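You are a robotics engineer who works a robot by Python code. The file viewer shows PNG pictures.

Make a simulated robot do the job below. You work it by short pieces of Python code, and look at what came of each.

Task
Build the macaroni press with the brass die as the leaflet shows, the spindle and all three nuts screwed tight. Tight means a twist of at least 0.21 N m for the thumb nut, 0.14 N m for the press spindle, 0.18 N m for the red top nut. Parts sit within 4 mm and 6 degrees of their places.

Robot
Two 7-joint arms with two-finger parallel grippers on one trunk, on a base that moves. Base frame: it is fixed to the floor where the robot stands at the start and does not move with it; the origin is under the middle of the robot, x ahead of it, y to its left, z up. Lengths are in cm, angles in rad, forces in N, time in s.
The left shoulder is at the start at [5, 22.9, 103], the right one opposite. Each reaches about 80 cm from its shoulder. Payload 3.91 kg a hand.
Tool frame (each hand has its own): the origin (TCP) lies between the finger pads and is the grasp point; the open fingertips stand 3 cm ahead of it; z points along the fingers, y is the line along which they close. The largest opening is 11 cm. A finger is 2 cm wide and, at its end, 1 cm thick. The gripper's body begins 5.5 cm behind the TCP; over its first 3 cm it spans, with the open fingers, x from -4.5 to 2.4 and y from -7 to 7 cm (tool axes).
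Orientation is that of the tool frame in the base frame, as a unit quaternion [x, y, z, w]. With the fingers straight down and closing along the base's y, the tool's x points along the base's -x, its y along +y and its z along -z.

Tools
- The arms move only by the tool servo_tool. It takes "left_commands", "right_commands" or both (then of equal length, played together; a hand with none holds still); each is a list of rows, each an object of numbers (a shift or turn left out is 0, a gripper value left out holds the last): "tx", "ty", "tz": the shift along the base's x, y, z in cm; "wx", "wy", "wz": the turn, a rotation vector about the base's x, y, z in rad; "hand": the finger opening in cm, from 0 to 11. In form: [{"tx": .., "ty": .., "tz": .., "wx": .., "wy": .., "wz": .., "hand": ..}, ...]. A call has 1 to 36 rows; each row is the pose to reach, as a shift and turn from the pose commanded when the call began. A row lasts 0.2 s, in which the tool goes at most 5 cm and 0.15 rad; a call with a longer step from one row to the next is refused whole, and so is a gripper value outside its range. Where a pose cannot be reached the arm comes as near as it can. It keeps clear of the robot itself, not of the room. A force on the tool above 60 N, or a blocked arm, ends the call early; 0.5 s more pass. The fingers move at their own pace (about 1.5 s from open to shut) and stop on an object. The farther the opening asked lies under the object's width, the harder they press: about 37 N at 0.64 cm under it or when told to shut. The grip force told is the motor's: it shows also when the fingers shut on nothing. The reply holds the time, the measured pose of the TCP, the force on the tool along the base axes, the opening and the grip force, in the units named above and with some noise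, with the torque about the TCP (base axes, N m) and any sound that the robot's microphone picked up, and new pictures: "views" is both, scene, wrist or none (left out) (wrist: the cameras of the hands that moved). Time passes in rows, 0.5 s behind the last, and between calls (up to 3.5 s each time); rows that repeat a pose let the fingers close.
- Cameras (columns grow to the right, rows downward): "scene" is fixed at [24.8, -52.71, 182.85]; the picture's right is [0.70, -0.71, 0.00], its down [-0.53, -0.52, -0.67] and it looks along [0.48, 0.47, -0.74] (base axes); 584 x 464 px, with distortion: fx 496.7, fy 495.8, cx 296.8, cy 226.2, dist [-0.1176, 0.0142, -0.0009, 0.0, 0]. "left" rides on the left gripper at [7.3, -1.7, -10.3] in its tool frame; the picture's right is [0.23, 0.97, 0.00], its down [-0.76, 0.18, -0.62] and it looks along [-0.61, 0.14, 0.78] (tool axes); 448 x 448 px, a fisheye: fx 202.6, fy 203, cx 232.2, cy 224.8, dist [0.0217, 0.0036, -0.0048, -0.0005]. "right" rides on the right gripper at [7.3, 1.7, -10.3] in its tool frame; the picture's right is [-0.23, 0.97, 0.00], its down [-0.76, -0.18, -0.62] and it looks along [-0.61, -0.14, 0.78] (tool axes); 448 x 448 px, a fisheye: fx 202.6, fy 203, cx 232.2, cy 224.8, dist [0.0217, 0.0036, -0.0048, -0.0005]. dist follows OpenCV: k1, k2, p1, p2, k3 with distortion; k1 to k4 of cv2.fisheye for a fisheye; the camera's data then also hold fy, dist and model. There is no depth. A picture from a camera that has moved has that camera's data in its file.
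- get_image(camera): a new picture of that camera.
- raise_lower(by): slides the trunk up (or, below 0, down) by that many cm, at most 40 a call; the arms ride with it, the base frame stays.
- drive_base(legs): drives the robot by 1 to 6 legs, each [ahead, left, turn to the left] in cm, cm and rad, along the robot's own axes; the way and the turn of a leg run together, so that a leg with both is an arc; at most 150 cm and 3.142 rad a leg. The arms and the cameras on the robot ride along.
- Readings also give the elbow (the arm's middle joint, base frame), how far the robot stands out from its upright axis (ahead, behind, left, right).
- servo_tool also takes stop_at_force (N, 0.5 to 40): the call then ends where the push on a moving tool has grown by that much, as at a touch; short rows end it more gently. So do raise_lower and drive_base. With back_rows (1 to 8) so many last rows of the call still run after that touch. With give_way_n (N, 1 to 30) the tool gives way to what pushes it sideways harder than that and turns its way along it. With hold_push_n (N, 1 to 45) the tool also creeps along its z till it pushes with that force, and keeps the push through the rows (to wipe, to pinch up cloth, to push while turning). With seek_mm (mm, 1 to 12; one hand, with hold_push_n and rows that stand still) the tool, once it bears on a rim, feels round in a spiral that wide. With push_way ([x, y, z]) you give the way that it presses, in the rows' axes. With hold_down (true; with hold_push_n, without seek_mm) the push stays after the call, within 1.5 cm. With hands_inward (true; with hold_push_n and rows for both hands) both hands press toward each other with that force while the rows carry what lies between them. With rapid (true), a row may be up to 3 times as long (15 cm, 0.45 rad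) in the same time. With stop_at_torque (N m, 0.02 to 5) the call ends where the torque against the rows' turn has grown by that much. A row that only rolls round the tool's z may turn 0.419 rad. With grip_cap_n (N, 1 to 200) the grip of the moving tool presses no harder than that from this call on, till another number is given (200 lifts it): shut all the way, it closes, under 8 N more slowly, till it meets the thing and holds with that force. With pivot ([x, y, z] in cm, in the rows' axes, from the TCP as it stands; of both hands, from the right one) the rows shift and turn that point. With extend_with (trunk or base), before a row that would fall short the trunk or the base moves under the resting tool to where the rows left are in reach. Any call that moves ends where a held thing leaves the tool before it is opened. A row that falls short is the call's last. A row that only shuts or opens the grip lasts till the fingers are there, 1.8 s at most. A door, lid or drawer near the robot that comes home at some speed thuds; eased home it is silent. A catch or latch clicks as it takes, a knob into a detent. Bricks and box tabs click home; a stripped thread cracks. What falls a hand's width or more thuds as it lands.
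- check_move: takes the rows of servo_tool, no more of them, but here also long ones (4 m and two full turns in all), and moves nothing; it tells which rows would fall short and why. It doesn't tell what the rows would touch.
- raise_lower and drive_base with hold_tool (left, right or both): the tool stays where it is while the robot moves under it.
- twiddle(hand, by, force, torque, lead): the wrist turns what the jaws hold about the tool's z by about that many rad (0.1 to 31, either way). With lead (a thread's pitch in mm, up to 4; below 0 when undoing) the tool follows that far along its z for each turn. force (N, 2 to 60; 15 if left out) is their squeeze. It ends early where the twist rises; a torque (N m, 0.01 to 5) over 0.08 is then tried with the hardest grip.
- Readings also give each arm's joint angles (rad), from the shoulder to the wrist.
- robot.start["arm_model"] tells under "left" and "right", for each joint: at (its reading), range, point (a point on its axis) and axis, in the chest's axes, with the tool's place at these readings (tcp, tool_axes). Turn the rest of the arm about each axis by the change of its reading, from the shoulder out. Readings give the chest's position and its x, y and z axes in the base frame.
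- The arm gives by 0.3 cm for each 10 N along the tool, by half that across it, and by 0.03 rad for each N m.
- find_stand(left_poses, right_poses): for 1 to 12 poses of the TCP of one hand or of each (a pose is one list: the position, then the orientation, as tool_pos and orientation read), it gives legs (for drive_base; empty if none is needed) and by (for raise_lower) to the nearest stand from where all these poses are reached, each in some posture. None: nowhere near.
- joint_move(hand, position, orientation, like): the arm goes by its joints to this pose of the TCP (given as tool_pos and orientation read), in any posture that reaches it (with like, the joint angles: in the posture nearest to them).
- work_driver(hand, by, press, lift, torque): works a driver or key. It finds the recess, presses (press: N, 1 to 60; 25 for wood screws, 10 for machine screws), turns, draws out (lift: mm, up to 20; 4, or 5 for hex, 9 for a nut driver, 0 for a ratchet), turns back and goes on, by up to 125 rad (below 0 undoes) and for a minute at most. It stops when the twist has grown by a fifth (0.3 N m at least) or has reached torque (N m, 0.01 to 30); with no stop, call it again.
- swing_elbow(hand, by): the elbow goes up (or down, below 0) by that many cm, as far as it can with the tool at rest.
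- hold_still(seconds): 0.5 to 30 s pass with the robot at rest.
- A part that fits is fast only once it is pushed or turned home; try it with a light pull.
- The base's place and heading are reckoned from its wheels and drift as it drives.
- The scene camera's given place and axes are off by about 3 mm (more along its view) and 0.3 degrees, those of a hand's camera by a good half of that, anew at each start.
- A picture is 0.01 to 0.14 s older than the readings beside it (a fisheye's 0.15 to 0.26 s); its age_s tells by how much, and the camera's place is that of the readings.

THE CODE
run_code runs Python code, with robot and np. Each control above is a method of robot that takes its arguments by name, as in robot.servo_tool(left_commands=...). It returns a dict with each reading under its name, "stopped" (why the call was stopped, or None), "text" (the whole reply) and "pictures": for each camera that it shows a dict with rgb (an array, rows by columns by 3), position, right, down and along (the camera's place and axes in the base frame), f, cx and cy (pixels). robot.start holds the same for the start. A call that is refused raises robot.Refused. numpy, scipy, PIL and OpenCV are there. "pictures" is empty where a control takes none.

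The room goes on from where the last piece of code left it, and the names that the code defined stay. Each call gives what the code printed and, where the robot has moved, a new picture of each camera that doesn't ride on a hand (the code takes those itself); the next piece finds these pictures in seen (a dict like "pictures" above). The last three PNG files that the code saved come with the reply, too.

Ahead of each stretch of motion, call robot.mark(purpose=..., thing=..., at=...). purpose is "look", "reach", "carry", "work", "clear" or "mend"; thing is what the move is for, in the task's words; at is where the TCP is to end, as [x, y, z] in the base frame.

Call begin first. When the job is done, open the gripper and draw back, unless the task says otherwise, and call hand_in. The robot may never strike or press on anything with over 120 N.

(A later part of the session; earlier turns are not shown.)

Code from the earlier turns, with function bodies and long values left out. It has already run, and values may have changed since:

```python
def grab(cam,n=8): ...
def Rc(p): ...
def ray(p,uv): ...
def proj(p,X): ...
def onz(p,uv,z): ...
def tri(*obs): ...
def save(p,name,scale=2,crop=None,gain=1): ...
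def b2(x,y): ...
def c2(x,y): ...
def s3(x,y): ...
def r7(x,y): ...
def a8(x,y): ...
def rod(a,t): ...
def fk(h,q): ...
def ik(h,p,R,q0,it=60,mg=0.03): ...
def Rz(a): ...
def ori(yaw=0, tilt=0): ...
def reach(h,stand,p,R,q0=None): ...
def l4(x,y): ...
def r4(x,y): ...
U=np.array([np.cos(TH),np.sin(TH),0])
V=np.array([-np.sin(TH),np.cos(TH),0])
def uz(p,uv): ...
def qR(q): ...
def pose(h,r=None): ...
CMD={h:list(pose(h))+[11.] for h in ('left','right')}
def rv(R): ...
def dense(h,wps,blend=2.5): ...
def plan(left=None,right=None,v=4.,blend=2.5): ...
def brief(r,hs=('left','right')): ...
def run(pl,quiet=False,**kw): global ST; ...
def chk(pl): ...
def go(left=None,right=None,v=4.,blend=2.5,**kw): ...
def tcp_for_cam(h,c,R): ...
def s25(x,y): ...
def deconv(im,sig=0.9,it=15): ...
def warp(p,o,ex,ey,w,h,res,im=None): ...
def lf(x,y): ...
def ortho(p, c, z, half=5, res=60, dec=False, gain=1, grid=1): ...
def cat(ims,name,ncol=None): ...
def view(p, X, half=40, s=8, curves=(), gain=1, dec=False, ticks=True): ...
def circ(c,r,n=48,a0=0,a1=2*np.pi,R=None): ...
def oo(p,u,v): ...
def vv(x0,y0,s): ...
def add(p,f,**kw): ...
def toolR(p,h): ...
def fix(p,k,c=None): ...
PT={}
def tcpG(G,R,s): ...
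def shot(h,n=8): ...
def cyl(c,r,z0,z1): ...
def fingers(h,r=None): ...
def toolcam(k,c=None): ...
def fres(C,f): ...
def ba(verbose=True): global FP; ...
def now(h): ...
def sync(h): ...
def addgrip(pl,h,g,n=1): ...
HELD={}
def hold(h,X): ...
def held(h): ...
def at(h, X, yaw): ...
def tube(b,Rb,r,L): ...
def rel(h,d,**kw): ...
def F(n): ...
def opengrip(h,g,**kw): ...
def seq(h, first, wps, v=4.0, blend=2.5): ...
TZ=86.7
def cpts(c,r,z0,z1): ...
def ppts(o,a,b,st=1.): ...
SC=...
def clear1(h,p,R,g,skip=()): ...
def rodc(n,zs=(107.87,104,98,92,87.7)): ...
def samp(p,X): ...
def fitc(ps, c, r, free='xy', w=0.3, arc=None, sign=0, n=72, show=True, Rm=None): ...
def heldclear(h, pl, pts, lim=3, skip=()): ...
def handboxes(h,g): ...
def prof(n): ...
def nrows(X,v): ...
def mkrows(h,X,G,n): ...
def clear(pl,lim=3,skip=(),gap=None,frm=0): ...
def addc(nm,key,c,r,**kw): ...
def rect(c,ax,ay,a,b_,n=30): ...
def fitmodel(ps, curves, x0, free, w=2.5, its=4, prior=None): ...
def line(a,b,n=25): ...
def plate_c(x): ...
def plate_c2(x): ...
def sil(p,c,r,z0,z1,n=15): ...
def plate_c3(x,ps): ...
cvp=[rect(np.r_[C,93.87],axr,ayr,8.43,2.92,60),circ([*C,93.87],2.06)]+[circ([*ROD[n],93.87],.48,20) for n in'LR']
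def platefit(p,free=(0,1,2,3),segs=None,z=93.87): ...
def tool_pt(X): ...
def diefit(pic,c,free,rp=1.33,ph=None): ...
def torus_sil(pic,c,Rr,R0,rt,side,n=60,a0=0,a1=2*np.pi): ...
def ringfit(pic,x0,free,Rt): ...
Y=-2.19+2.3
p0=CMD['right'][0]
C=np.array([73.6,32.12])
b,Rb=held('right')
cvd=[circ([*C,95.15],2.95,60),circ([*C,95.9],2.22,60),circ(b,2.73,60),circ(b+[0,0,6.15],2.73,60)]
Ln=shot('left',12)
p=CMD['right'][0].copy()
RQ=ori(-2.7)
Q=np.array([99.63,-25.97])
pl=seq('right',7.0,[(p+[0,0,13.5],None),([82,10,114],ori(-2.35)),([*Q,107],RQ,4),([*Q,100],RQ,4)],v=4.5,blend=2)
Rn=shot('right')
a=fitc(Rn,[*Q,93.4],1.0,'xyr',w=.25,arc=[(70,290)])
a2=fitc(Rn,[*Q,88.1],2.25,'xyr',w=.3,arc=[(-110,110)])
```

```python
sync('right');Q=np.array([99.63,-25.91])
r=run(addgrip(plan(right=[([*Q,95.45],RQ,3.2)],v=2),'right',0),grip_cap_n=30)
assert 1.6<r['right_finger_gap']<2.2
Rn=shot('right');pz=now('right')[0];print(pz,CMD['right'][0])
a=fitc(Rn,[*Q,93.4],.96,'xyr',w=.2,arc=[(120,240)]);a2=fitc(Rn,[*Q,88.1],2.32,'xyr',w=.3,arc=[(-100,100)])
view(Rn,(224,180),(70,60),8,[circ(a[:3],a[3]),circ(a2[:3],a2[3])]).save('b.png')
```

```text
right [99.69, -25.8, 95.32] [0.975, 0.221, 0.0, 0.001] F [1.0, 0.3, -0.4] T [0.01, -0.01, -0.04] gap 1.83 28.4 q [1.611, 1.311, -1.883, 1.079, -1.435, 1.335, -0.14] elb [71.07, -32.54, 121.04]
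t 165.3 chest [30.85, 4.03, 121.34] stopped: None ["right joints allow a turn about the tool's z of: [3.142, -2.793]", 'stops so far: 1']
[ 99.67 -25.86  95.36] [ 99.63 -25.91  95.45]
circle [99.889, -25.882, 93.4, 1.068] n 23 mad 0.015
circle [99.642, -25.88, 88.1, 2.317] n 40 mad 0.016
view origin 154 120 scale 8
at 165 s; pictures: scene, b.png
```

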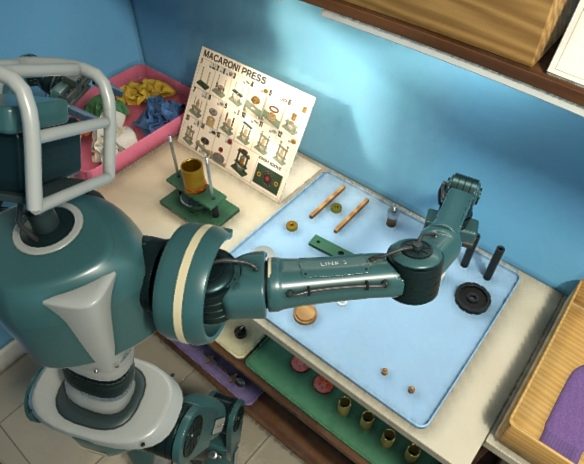

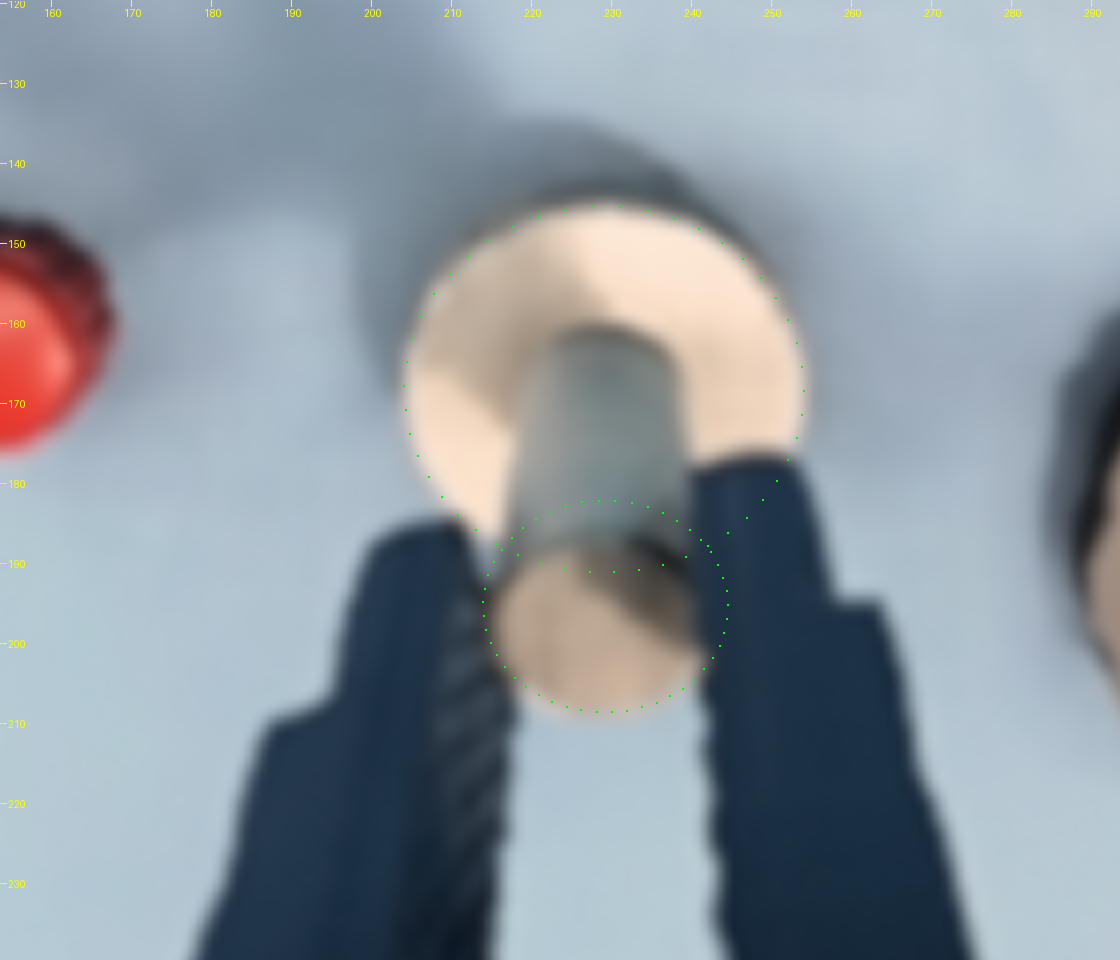

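```python
hold('right',[99.64,-25.88,86.65]);del SC['piston'];print(HELD['right'][0])
Y=-2.19+2.7;p0=CMD['right'][0]
pl=plan(right=[(p0+[-1,0,8],None),at('right',[85,3,106],.3),at('right',[76,20,111],.45),at('right',[*C,111],Y),at('right',[*C,106],Y),at('right',[*C,102.4],Y)],blend=2)
m=clear(pl,3,gap=1.9,frm=1);heldclear('right',pl,cpts([0,0],2.3,0,1.4));chk(pl)
robot.mark(purpose='carry',thing='piston',at=[73.6,32.1,104.6])
r=run(pl)
Rn=shot('right');Ln=shot('left',12);print(Rn['name'],Ln['name'],now('right')[0]-CMD['right'][0])
b,Rb=held('right');print(b,np.degrees(rv(Rb)))
cvd=[circ([*C,101.45],2.73,60),circ(b,2.3,60),circ(b+[0,0,1.45],2.3,60)]
view(Ln,(220,110),(30,30),18,cvd,gain=1.1,dec=True).rotate(180).save('a.png')
view(Rn,(228,160),(70,55),9,cvd,gain=1.2).save('b.png')
a=fitc(Rn,[*C,101.45],2.73,'xyr',w=.25,arc=[(40,100),(-100,-40)]);a=fitc(Rn,[*C,101.45],2.38,'xyr',w=.2,arc=[(-80,80)],sign=1);a2=fitc(Rn,b+[0,0,1.45],2.32,'xyr',w=.2,arc=[(-100,100)],sign=-1)
```

```text
[-0.01 -0.01  8.71]
right clearances {'shelf': (2.7, 'j6', 13)}
held clearances {'table': (0.8, 1), 'barrelp': (1.0, 23)}
23 rows: every row is in reach
right [73.63, 32.24, 110.87] [0.889, 0.458, 0.0, 0.004] F [0.6, 0.7, 0.4] T [0.03, -0.02, -0.01] gap 1.82 27.6 q [1.815, 0.099, -1.669, 1.183, -1.321, 1.602, 0.681] elb [73.25, 2.24, 128.56]
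t 170.3 chest [30.86, 4.03, 121.36] stopped: None ["right joints allow a turn about the tool's z of: [2.443, -3.665]", 'stops so far: 1']
R41 L29 [-0.06 -0.05 -0.05]
[ 73.57  32.05 102.35] [-0.2  -0.17 29.15]
view origin 190 80 scale 18
view origin 158 105 scale 9
circle [73.606, 32.131, 101.45, 2.728] n 24 mad 0.021
circle [73.368, 31.92, 101.45, 2.635] n 27 mad 0.018
circle [73.609, 31.976, 103.802, 2.293] n 40 mad 0.027
at 170 s; pictures: scene, a.png, b.png
```

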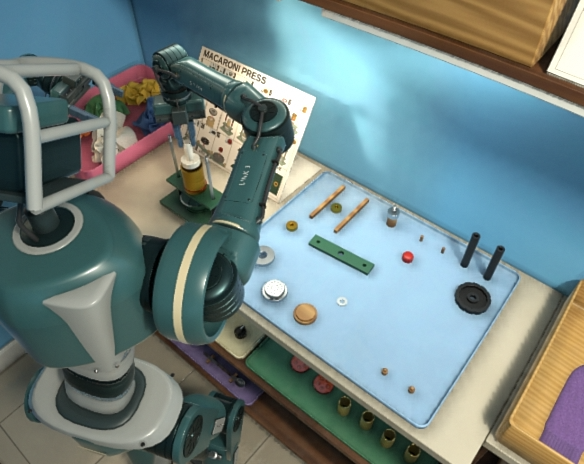

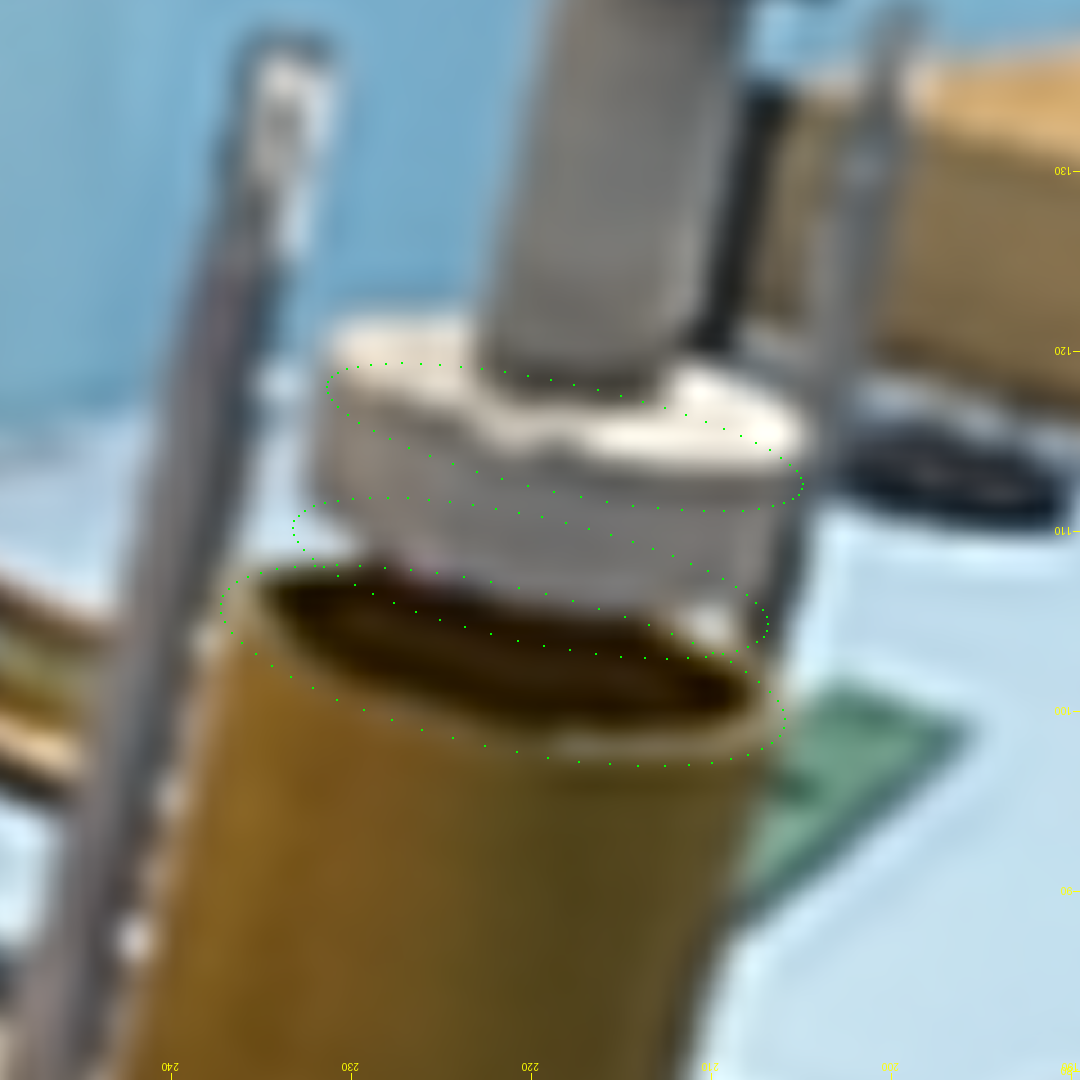

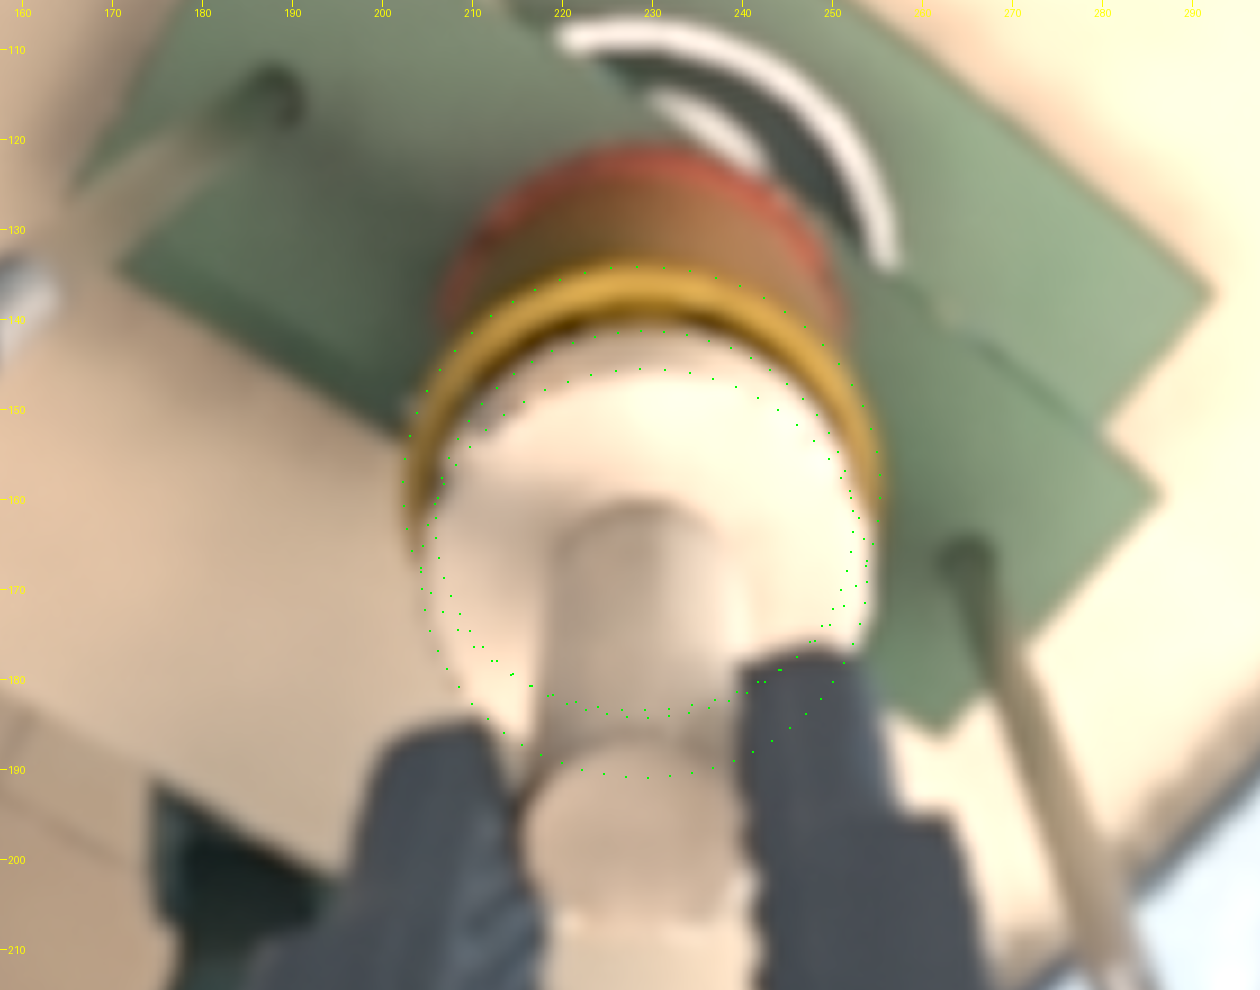

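```python
r=run(plan(right=[rel('right',[-.05,.05,-.5]),rel('right',[-.05,.05,-7.0])],v=.5,blend=0),stop_at_force=4)
print(held('right')[0])
Rn=shot('right');Ln=shot('left',12)
view(Ln,(222,105),(30,30),16,gain=1.1,dec=True).rotate(180).save('a.png');view(Rn,(228,180),(70,60),7,gain=1.2).save('b.png')
```

```text
right [73.53, 32.3, 104.74] [0.889, 0.458, 0.0, 0.005] F [1.1, -0.1, 0.5] T [0.03, -0.02, -0.02] gap 1.82 28.2 q [1.726, 0.101, -1.742, 1.218, -1.375, 1.489, 0.702] elb [74.0, 2.59, 125.66]
t 173.9 chest [30.98, 4.01, 121.47] stopped: stopped in row 16 (right hand): the force on the tool changed by as much as was asked; the commanded pose now lies on the row's line, as far along as the tool got ["right joints allow a turn about the tool's z of: [2.269, -3.665]", 'stops so far: 1', "stopped in row 16 (right hand): the force on the tool changed by as much as was asked; the commanded pose now lies on the row's line, as far along as the tool got"]
[73.51 32.07 95.87]
view origin 192 75 scale 16
view origin 158 120 scale 7
at 174 s; pictures: scene, a.png, b.png
```

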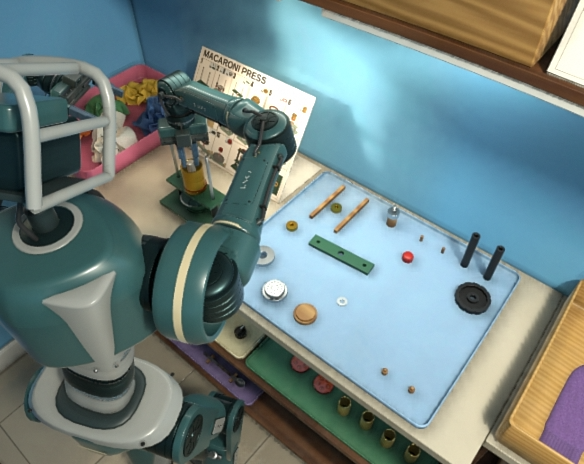

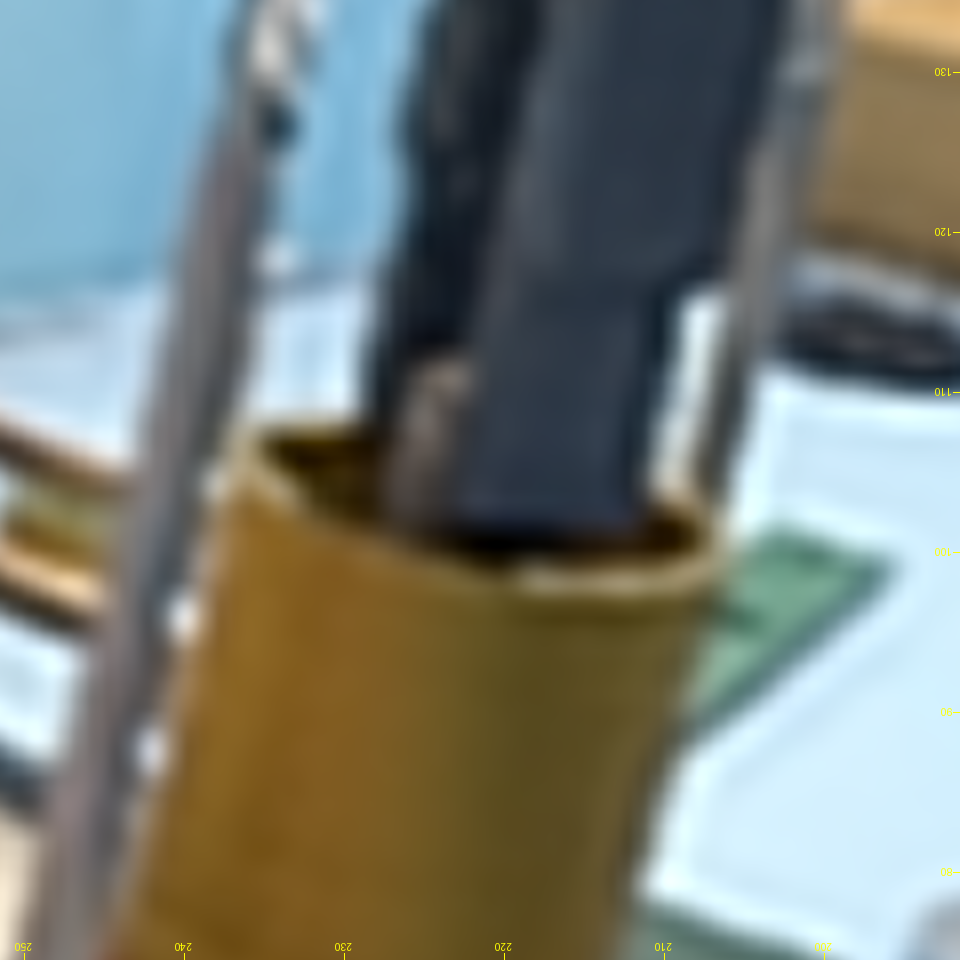

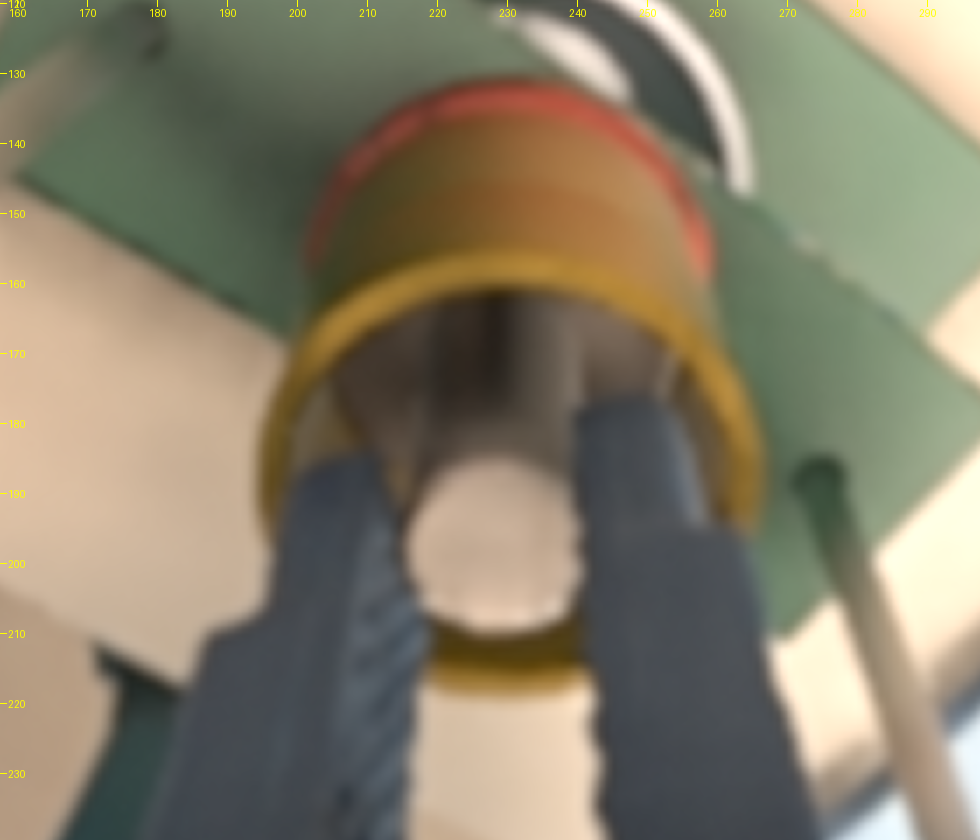

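```python
def safe(pl,lim=1.5,skip=(),**kw):
    m=clear(pl,3,skip=skip,**kw);r=robot.check_move(**pl);print(len(list(pl.values())[0]),'rows:',r['text'])
    assert m>=lim and r['text'].startswith('every row')
SC['shelf']=ppts([93,-56,139],V*150,U*20,2)
SC['stem']=cpts(C,.95,101.4,102.65)
p=CMD['right'][0].copy();RL=ori(-2.25);Ld=np.array([73.75,6.86])
pl=seq('right',2.6,[(p+[0,0,2],None,2.6),(p+[0,0,10.5],None,4),([75,17,113],RL,6.5),([*Ld,105],RL,7.8),([*Ld,95.5],RL,8)],v=4.5,blend=2)
safe(pl,skip=('stem','barrelp'),frm=1)
robot.mark(purpose='reach',thing='lid',at=[73.75,6.9,90.5])
r=run(pl)
Rn=shot('right');print(Rn['name'],now('right')[0]-CMD['right'][0])
a=fitc(Rn,[*Ld,88.26],2.95,'xyr',w=.3,arc=[(70,290)]);a2=fitc(Rn,[*Ld,88.26],1.15,'xyr',w=.25)
cv=[circ(a[:3],a[3]),circ(a2[:3],a2[3]),circ([*a[:2],87.45],a[3]),circ([*a[:2],TZ],2.3)]
cat([view(Rn,(224,160),(60,60),7,cv),view(F('R13'),(20,172),30,14,cv,dec=True),view(F('L11'),(183,73),15,28,cv,dec=True)],'b.png')
```

```text
right clearances {}
14 rows: every row is in reach
right [73.67, 6.89, 95.45] [0.901, 0.434, 0.002, -0.004] F [-0.4, 1.3, 0.1] T [-0.02, 0.0, -0.01] gap 8.01 0.0 q [1.653, 0.929, -1.901, 2.115, -1.67, 1.311, 0.852] elb [76.9, -22.02, 122.03]
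t 177.2 chest [30.78, 4.12, 121.05] stopped: None ["right joints allow a turn about the tool's z of: [2.094, -3.84]", 'stops so far: 1']
R43 [-0.1  -0.22 -0.09]
circle [73.858, 6.884, 88.26, 2.911] n 44 mad 0.015
circle [73.896, 6.936, 88.26, 1.079] n 72 mad 0.024
view origin 164 100 scale 7
view origin -10 142 scale 14
view origin 168 58 scale 28
at 177 s; pictures: scene
```

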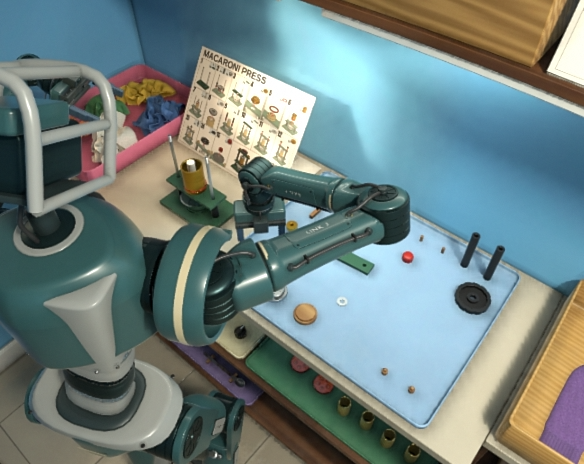

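View /workdir/runs/start0/b.png

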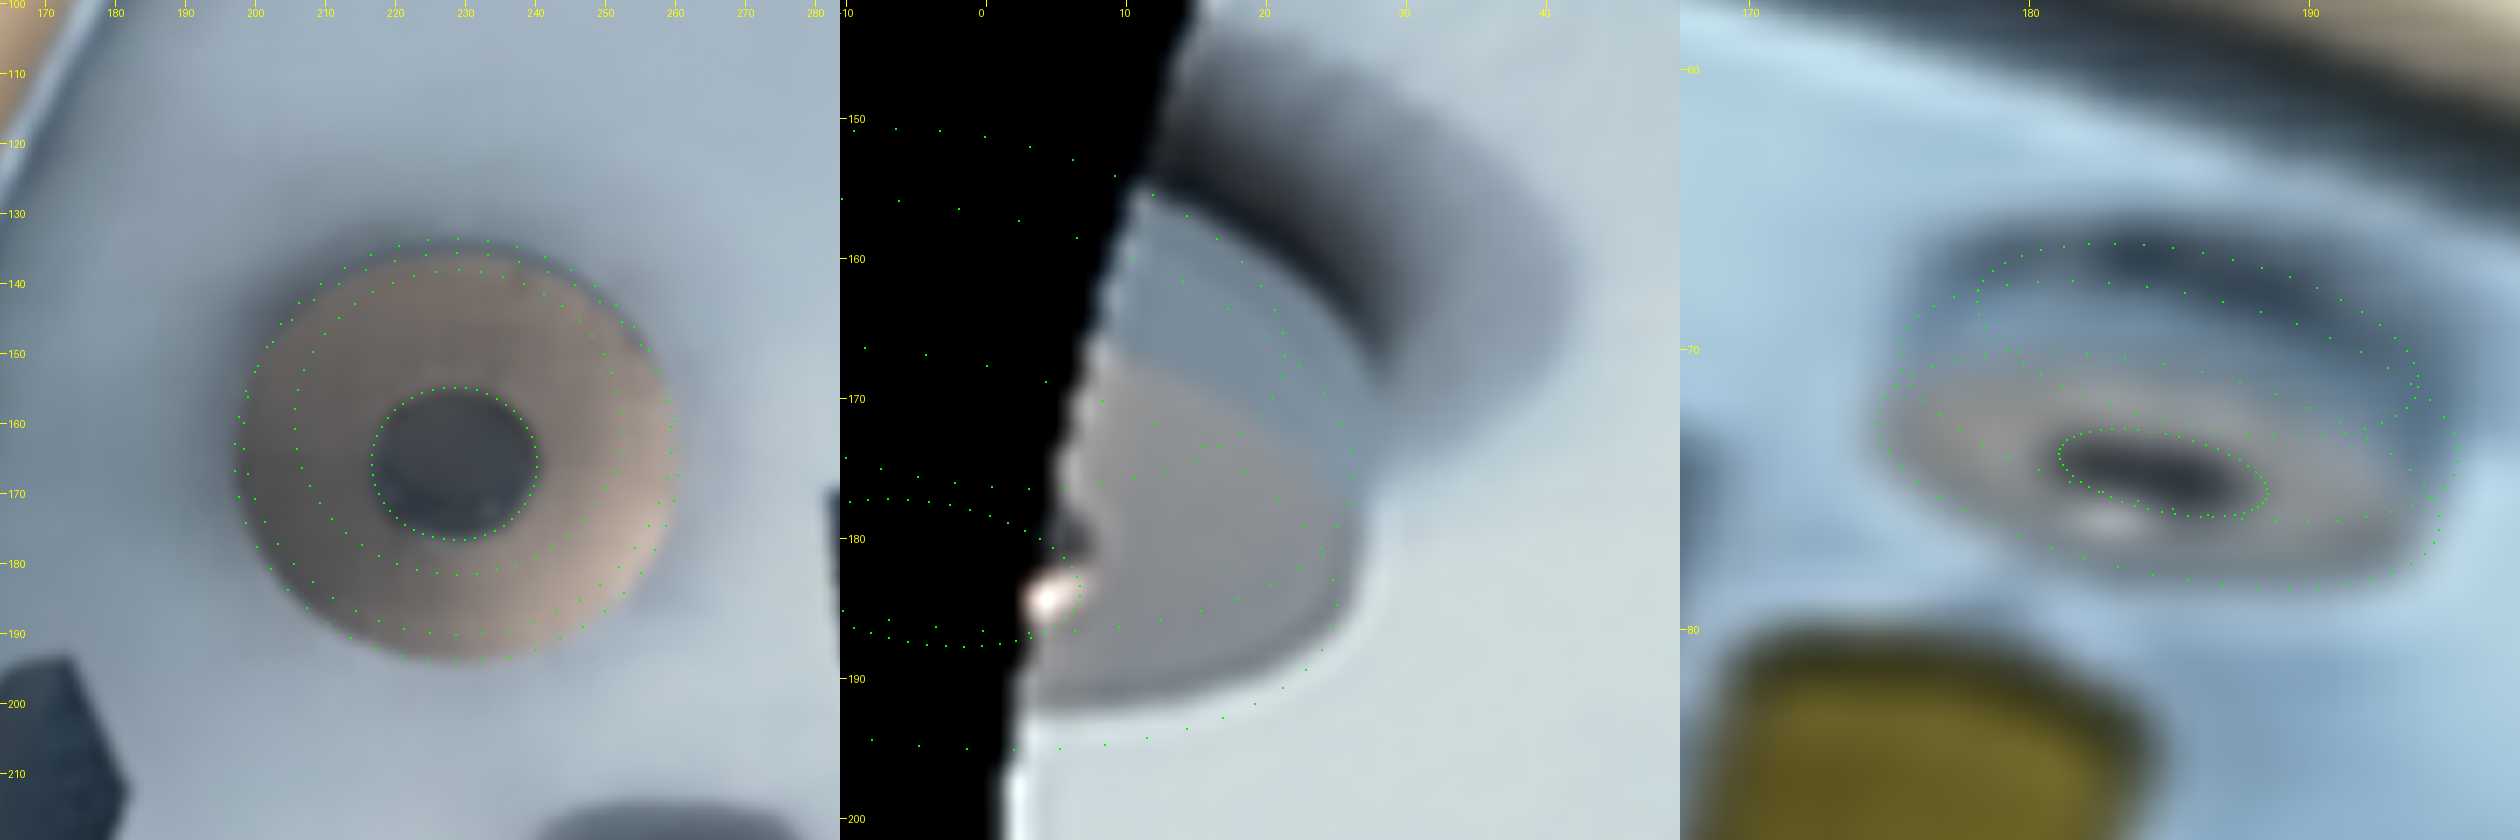

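```python
sync('right');Ld=np.array([73.82,6.84])
r=run(addgrip(plan(right=[([*Ld,90.1],RL,7.4)],v=2),'right',0),grip_cap_n=25)
assert 5.5<r['right_finger_gap']<6.1
Rn=shot('right');pz=now('right')[0];print(pz,CMD['right'][0])
a=fitc(Rn,[*Ld,88.05],2.94,'xyr',w=.3,arc=[(-60,60),(125,235)],sign=0);a2=fitc(Rn,[*Ld,88.26],1.08,'xyr',w=.25)
view(Rn,(224,190),(70,60),6,[circ(a[:3],a[3]),circ(a2[:3],a2[3])]).save('c.png')
hold('right',[*a2[:2],TZ]);del SC['lid'];print(HELD['right'][0])
Y=-2.19+2.25;p0=CMD['right'][0]
pl=plan(right=[(p0+[0,0,14],None),at('right',[74.5,15,110],.03),at('right',[*C,111.5],Y),at('right',[*C,107],Y),at('right',[*C,103.3],Y)],blend=2)
safe(pl,gap=5.8,frm=1,skip=('table',));heldclear('right',pl,cpts([0,0],2.95,0,1.5))
```

```text
right [73.92, 7.07, 90.06] [0.903, 0.43, 0.001, 0.001] F [-0.4, -0.5, 1.1] T [0.02, 0.01, 0.02] gap 5.69 22.1 q [1.538, 0.883, -1.944, 2.044, -1.782, 1.229, 0.871] elb [77.31, -21.0, 119.72]
t 179.8 chest [30.79, 4.11, 121.05] stopped: None ["right joints allow a turn about the tool's z of: [2.094, -3.84]", 'stops so far: 1']
[73.75  6.85 90.31] [73.82  6.84 90.1 ]
circle [73.72, 6.78, 88.05, 3.121] n 46 mad 0.024
circle [73.773, 6.769, 88.26, 1.059] n 68 mad 0.015
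view origin 154 130 scale 6
[-0.04  0.06  3.61]
right clearances {'stem': (2.3, 'tip+', 15), 'barrelp': (2.5, 'tip+', 15)}
15 rows: every row is in reach
held clearances {'table': (0.5, 1), 'rodR': (2.7, 10), 'stem': (2.1, 15), 'barrelp': (1.9, 15)}
at 180 s; pictures: scene, c.png
```

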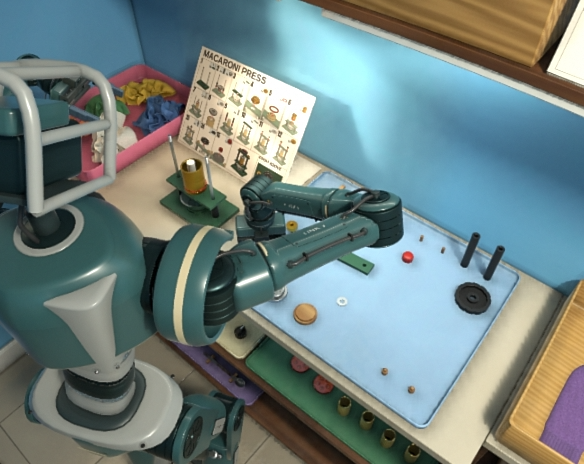

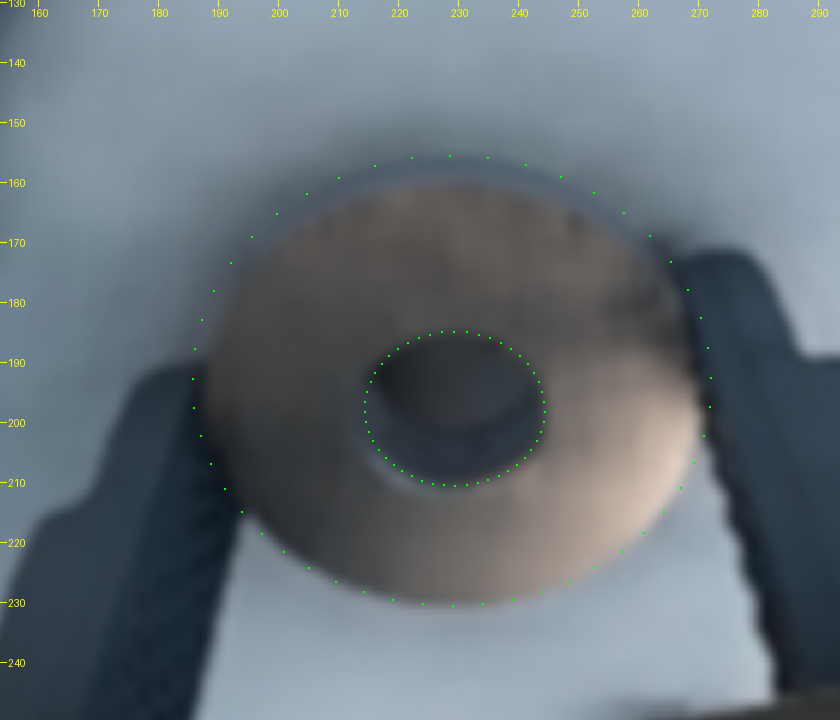

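```python
HELD['right']=(np.array([.05,.03,3.45]),HELD['right'][1])
pl=plan(right=[(p0+[0,0,14],None),at('right',[74.5,15,110.5],.03),at('right',[*C,111.5],Y),at('right',[*C,107],Y),at('right',[*C,103.2],Y)],blend=2)
robot.mark(purpose='carry',thing='lid',at=[73.6,32.1,104.3])
r=run(pl)
Rn=shot('right');Ln=shot('left',12);print(Rn['name'],Ln['name'],now('right')[0]-CMD['right'][0])
b,Rb=held('right');print(b,np.degrees(rv(Rb)))
cvd=[circ([*C,101.45],2.73,60),circ([*C,102.65],.95,30),circ(b+[0,0,.55],2.92,60),circ(b+[0,0,1.35],2.92,60),circ(b,1.06,30)]
view(Ln,(220,112),(30,25),18,cvd,gain=1.1,dec=True).rotate(180).save('a.png')
view(Rn,(228,180),(70,55),9,cvd,gain=1.2).save('b.png')
a=fitc(Rn,[*C,101.45],2.73,'xy',w=.25,arc=[(-50,50)])
```

```text
right [73.59, 32.44, 106.77] [0.89, 0.457, 0.0, 0.003] F [0.9, -0.2, -1.6] T [0.02, -0.02, 0.0] gap 5.7 21.9 q [1.761, 0.105, -1.714, 1.208, -1.353, 1.531, 0.695] elb [73.74, 2.67, 126.66]
t 183.3 chest [30.79, 4.11, 121.06] stopped: None ["right joints allow a turn about the tool's z of: [2.618, -3.665]", 'stops so far: 1']
R45 L31 [0.09 0.1  0.24]
[ 73.69  32.21 103.44] [-0.18 -0.04  3.53]
view origin 190 87 scale 18
view origin 158 125 scale 9
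circle [73.544, 32.071, 101.45, 2.73] n 20 mad 0.017
at 183 s; pictures: scene, a.png, b.png
```

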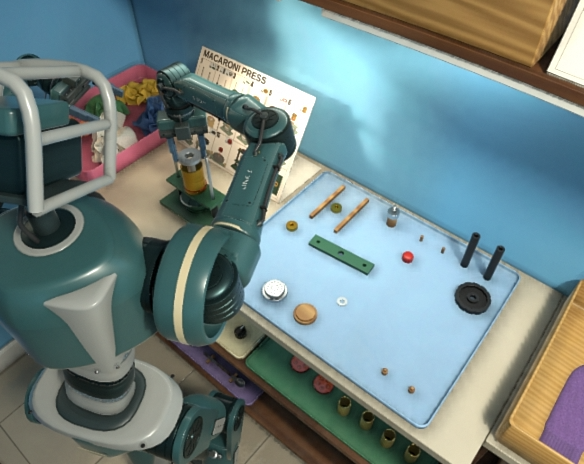

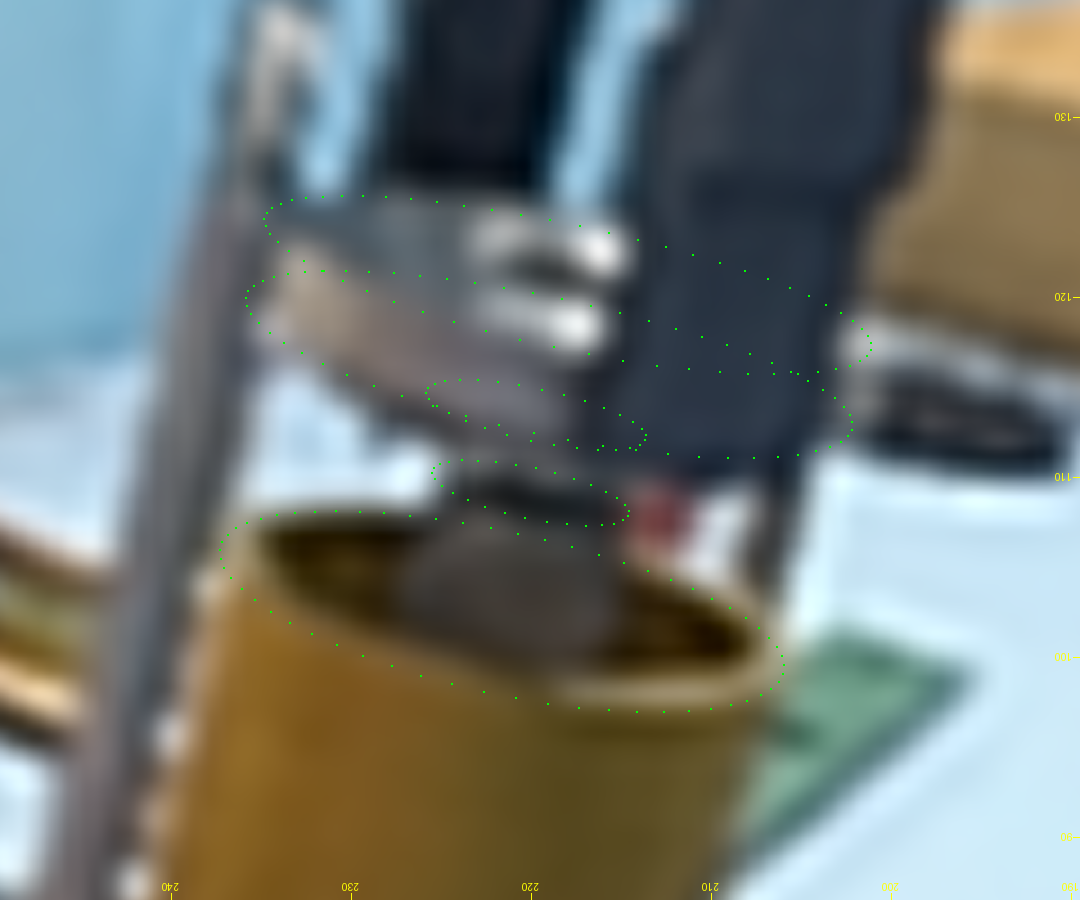

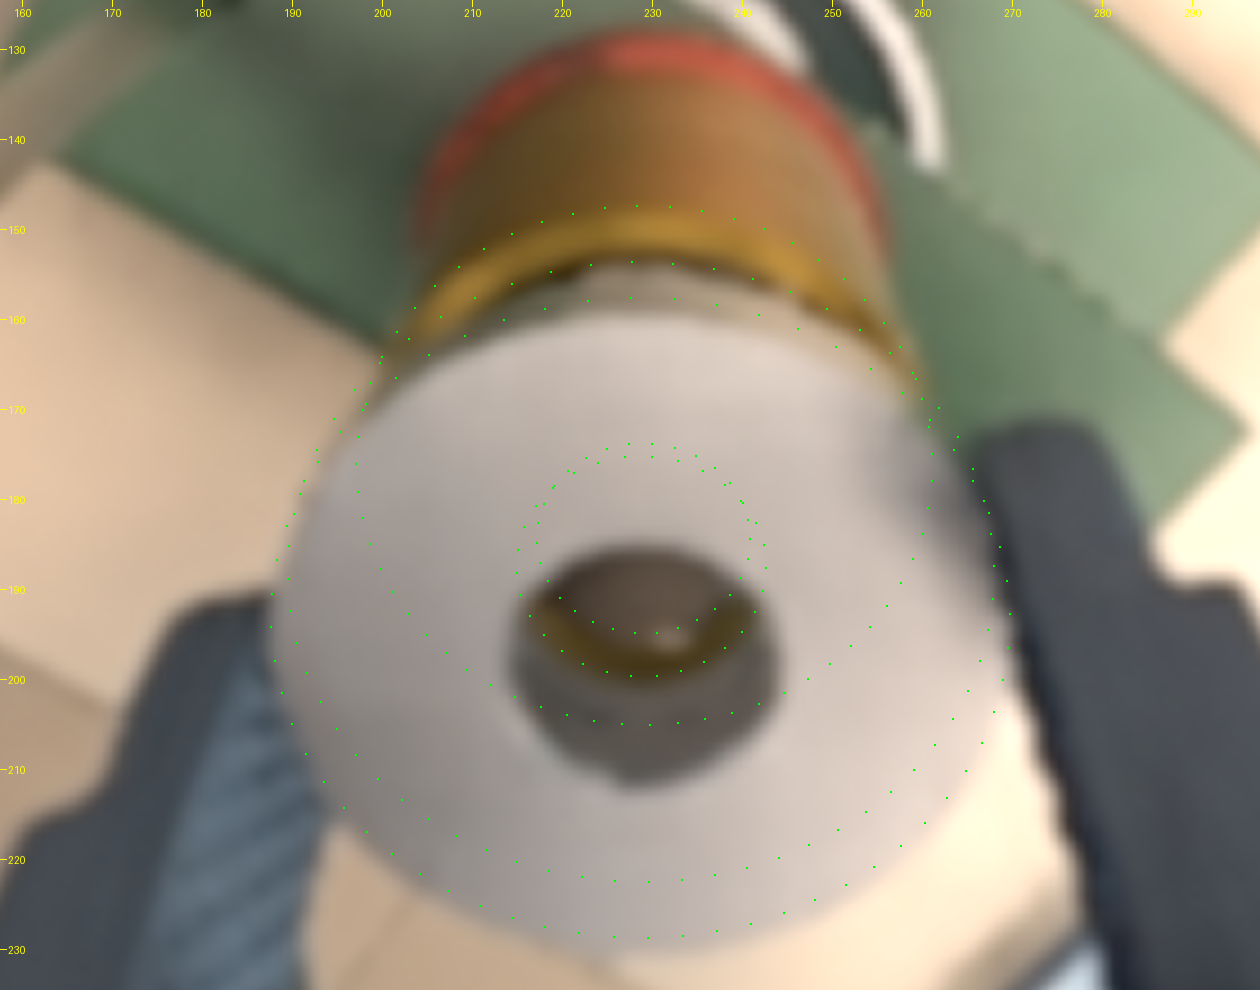

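```python
r=run(plan(right=[rel('right',[-.03,-.02,-.4]),rel('right',[-.03,-.02,-2.9])],v=.4,blend=0),stop_at_force=6)
print(held('right')[0])
Rn=shot('right');Ln=shot('left',12)
view(Ln,(222,105),(30,25),16,gain=1.1,dec=True).rotate(180).save('a.png');view(Rn,(228,180),(70,60),7,gain=1.2).save('b.png')
```

```text
right [73.57, 32.39, 104.31] [0.89, 0.457, 0.0, 0.002] F [0.1, -1.0, 0.1] T [-0.01, 0.03, 0.0] gap 5.7 21.5 q [1.724, 0.106, -1.733, 1.222, -1.379, 1.492, 0.703] elb [74.19, 2.65, 125.75]
t 185.8 chest [30.78, 4.11, 121.05] stopped: stopped in row 10 (right hand): the force on the tool changed by as much as was asked; the commanded pose now lies on the row's line, as far along as the tool got ["right joints allow a turn about the tool's z of: [2.269, -3.665]", 'stops so far: 1', "stopped in row 10 (right hand): the force on the tool changed by as much as was asked; the commanded pose now lies on the row's line, as far along as the tool got"]
[ 73.6   32.2  101.14]
view origin 192 80 scale 16
view origin 158 120 scale 7
at 186 s; pictures: scene, a.png, b.png
```

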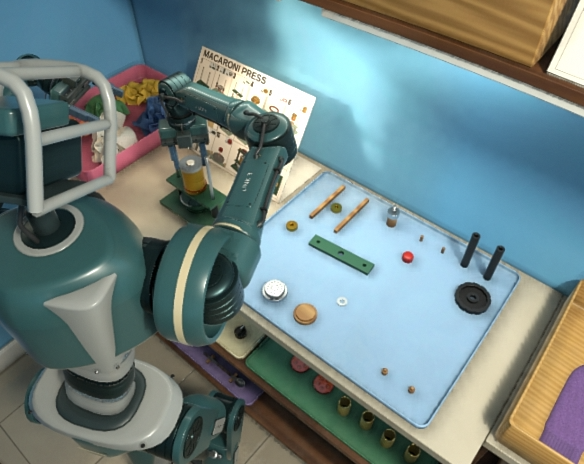

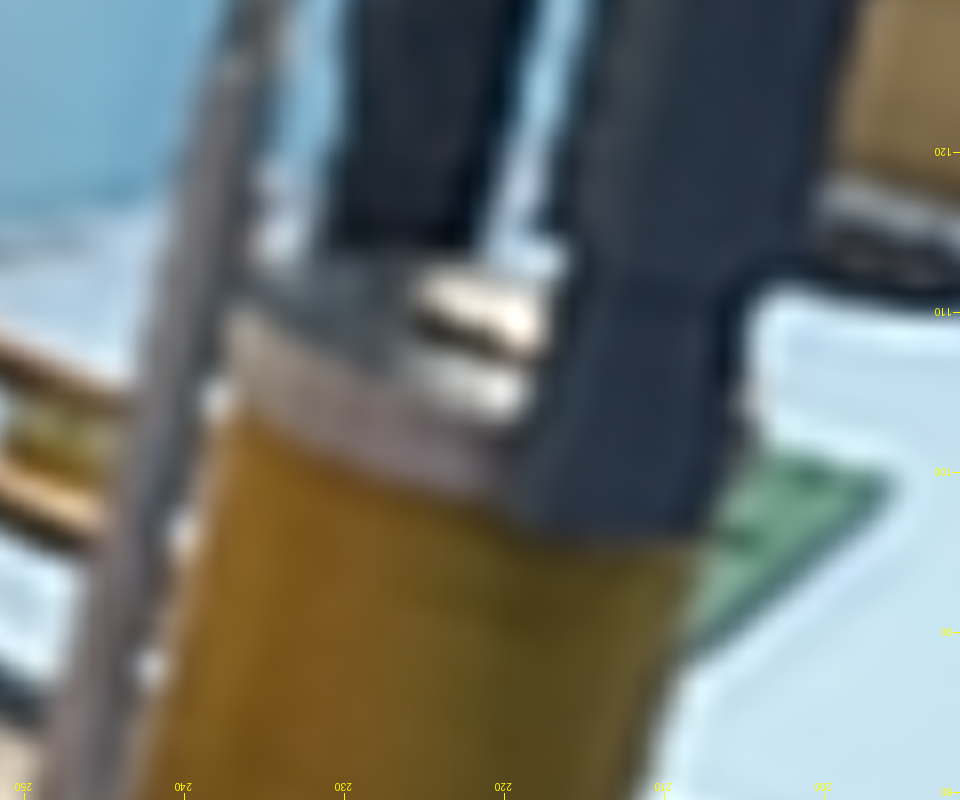

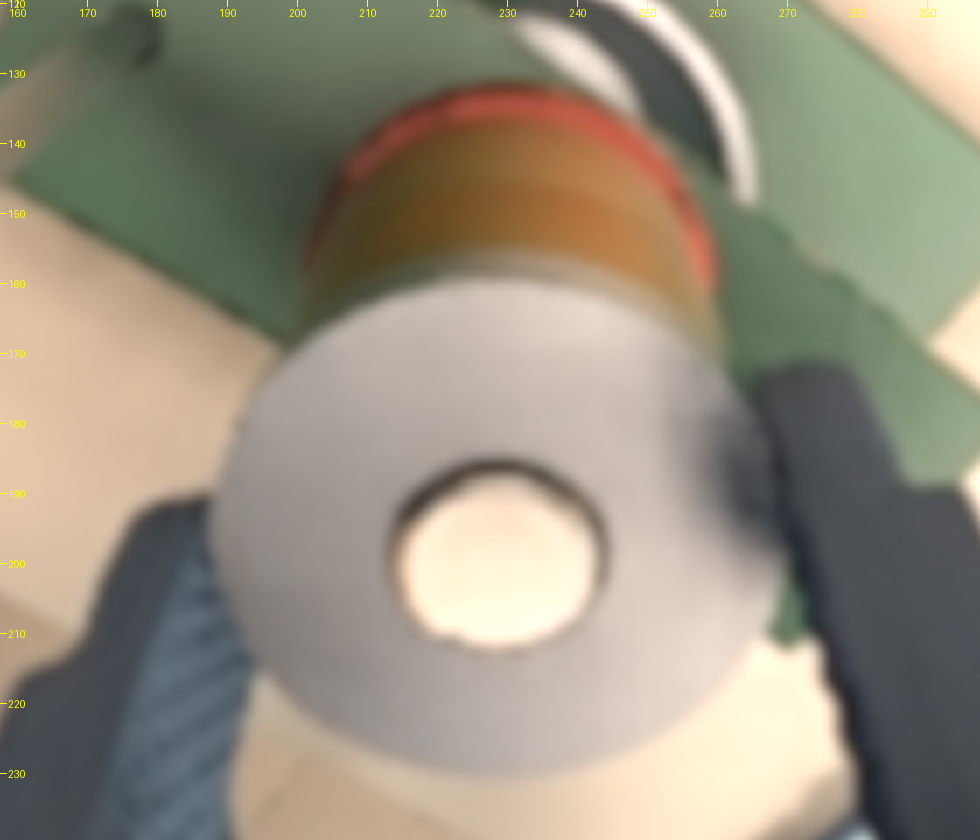

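```python
SC['lidp']=cpts(C,2.92,101.45,102.45)
p=CMD['right'][0].copy();RS=ori(-.15,np.pi/4);G=np.array([107.44,-29.6,96.7])
pl=seq('right',7.2,[(p+[0,0,10.5],None),([79,12,114],ori(-1.5,.1),6),([89,-12,110],ori(-.6,.45),4.5),(tcpG(G,RS,13),RS,3.8),(tcpG(G,RS,6),RS,3.8)],v=4.5,blend=2)
safe(pl,skip=('stem','barrelp','lidp'),frm=1)
robot.mark(purpose='reach',thing='long sleeve',at=[106.2,-29.4,98.0])
r=run(pl)
Rn=shot('right');print(Rn['name'],now('right')[0]-CMD['right'][0])
def sleevefit(p,c,z0,z1,free=(0,1,2),r=.92):
    def cs(x):
        v=p['position'][:2]-x[:2];a=np.arctan2(v[1],v[0])
        return [(s,[0],0) for s in sil(p,x[:2],x[3],z0+x[2]+.4,z1+x[2],20)]+[(circ([x[0],x[1],z0+x[2]],x[3],12,a-1,a+1),[0],0)]
    x=fitmodel([p],cs,[c[0],c[1],0,r],free,w=2.5);print('sleeve',np.round(x,3).tolist());return x
x=sleevefit(Rn,G,TZ,96.5,(0,1,3))
view(Rn,(210,140),(130,100),6,curves=cyl(G,.9,TZ,97.57)+cyl(PT['lg2'],.9,TZ,97.57),gain=1.2).save('a.png')
```

```text
right clearances {'lg1': (2.3, 'tip-', 23)}
23 rows: every row is in reach
right [103.43, -29.0, 101.03] [0.071, 0.921, -0.029, 0.382] F [-0.9, 0.0, 0.5] T [-0.01, 0.02, -0.04] gap 3.78 0.1 q [1.768, 1.648, -1.962, 1.583, -2.218, 0.812, -2.182] elb [63.39, -39.42, 120.25]
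t 191.1 chest [30.94, 4.04, 121.1] stopped: None ["right joints allow a turn about the tool's z of: [5.236, -0.698]", 'stops so far: 1']
R47 [ 0.24 -0.24  0.12]
fit [(20, 0.01, 0.01), (20, -0.03, 0.07), (12, -0.0, 0.1)]
sleeve [107.334, -29.62, 0.0, 0.917]
view origin 80 40 scale 6
at 191 s; pictures: scene, a.png
```

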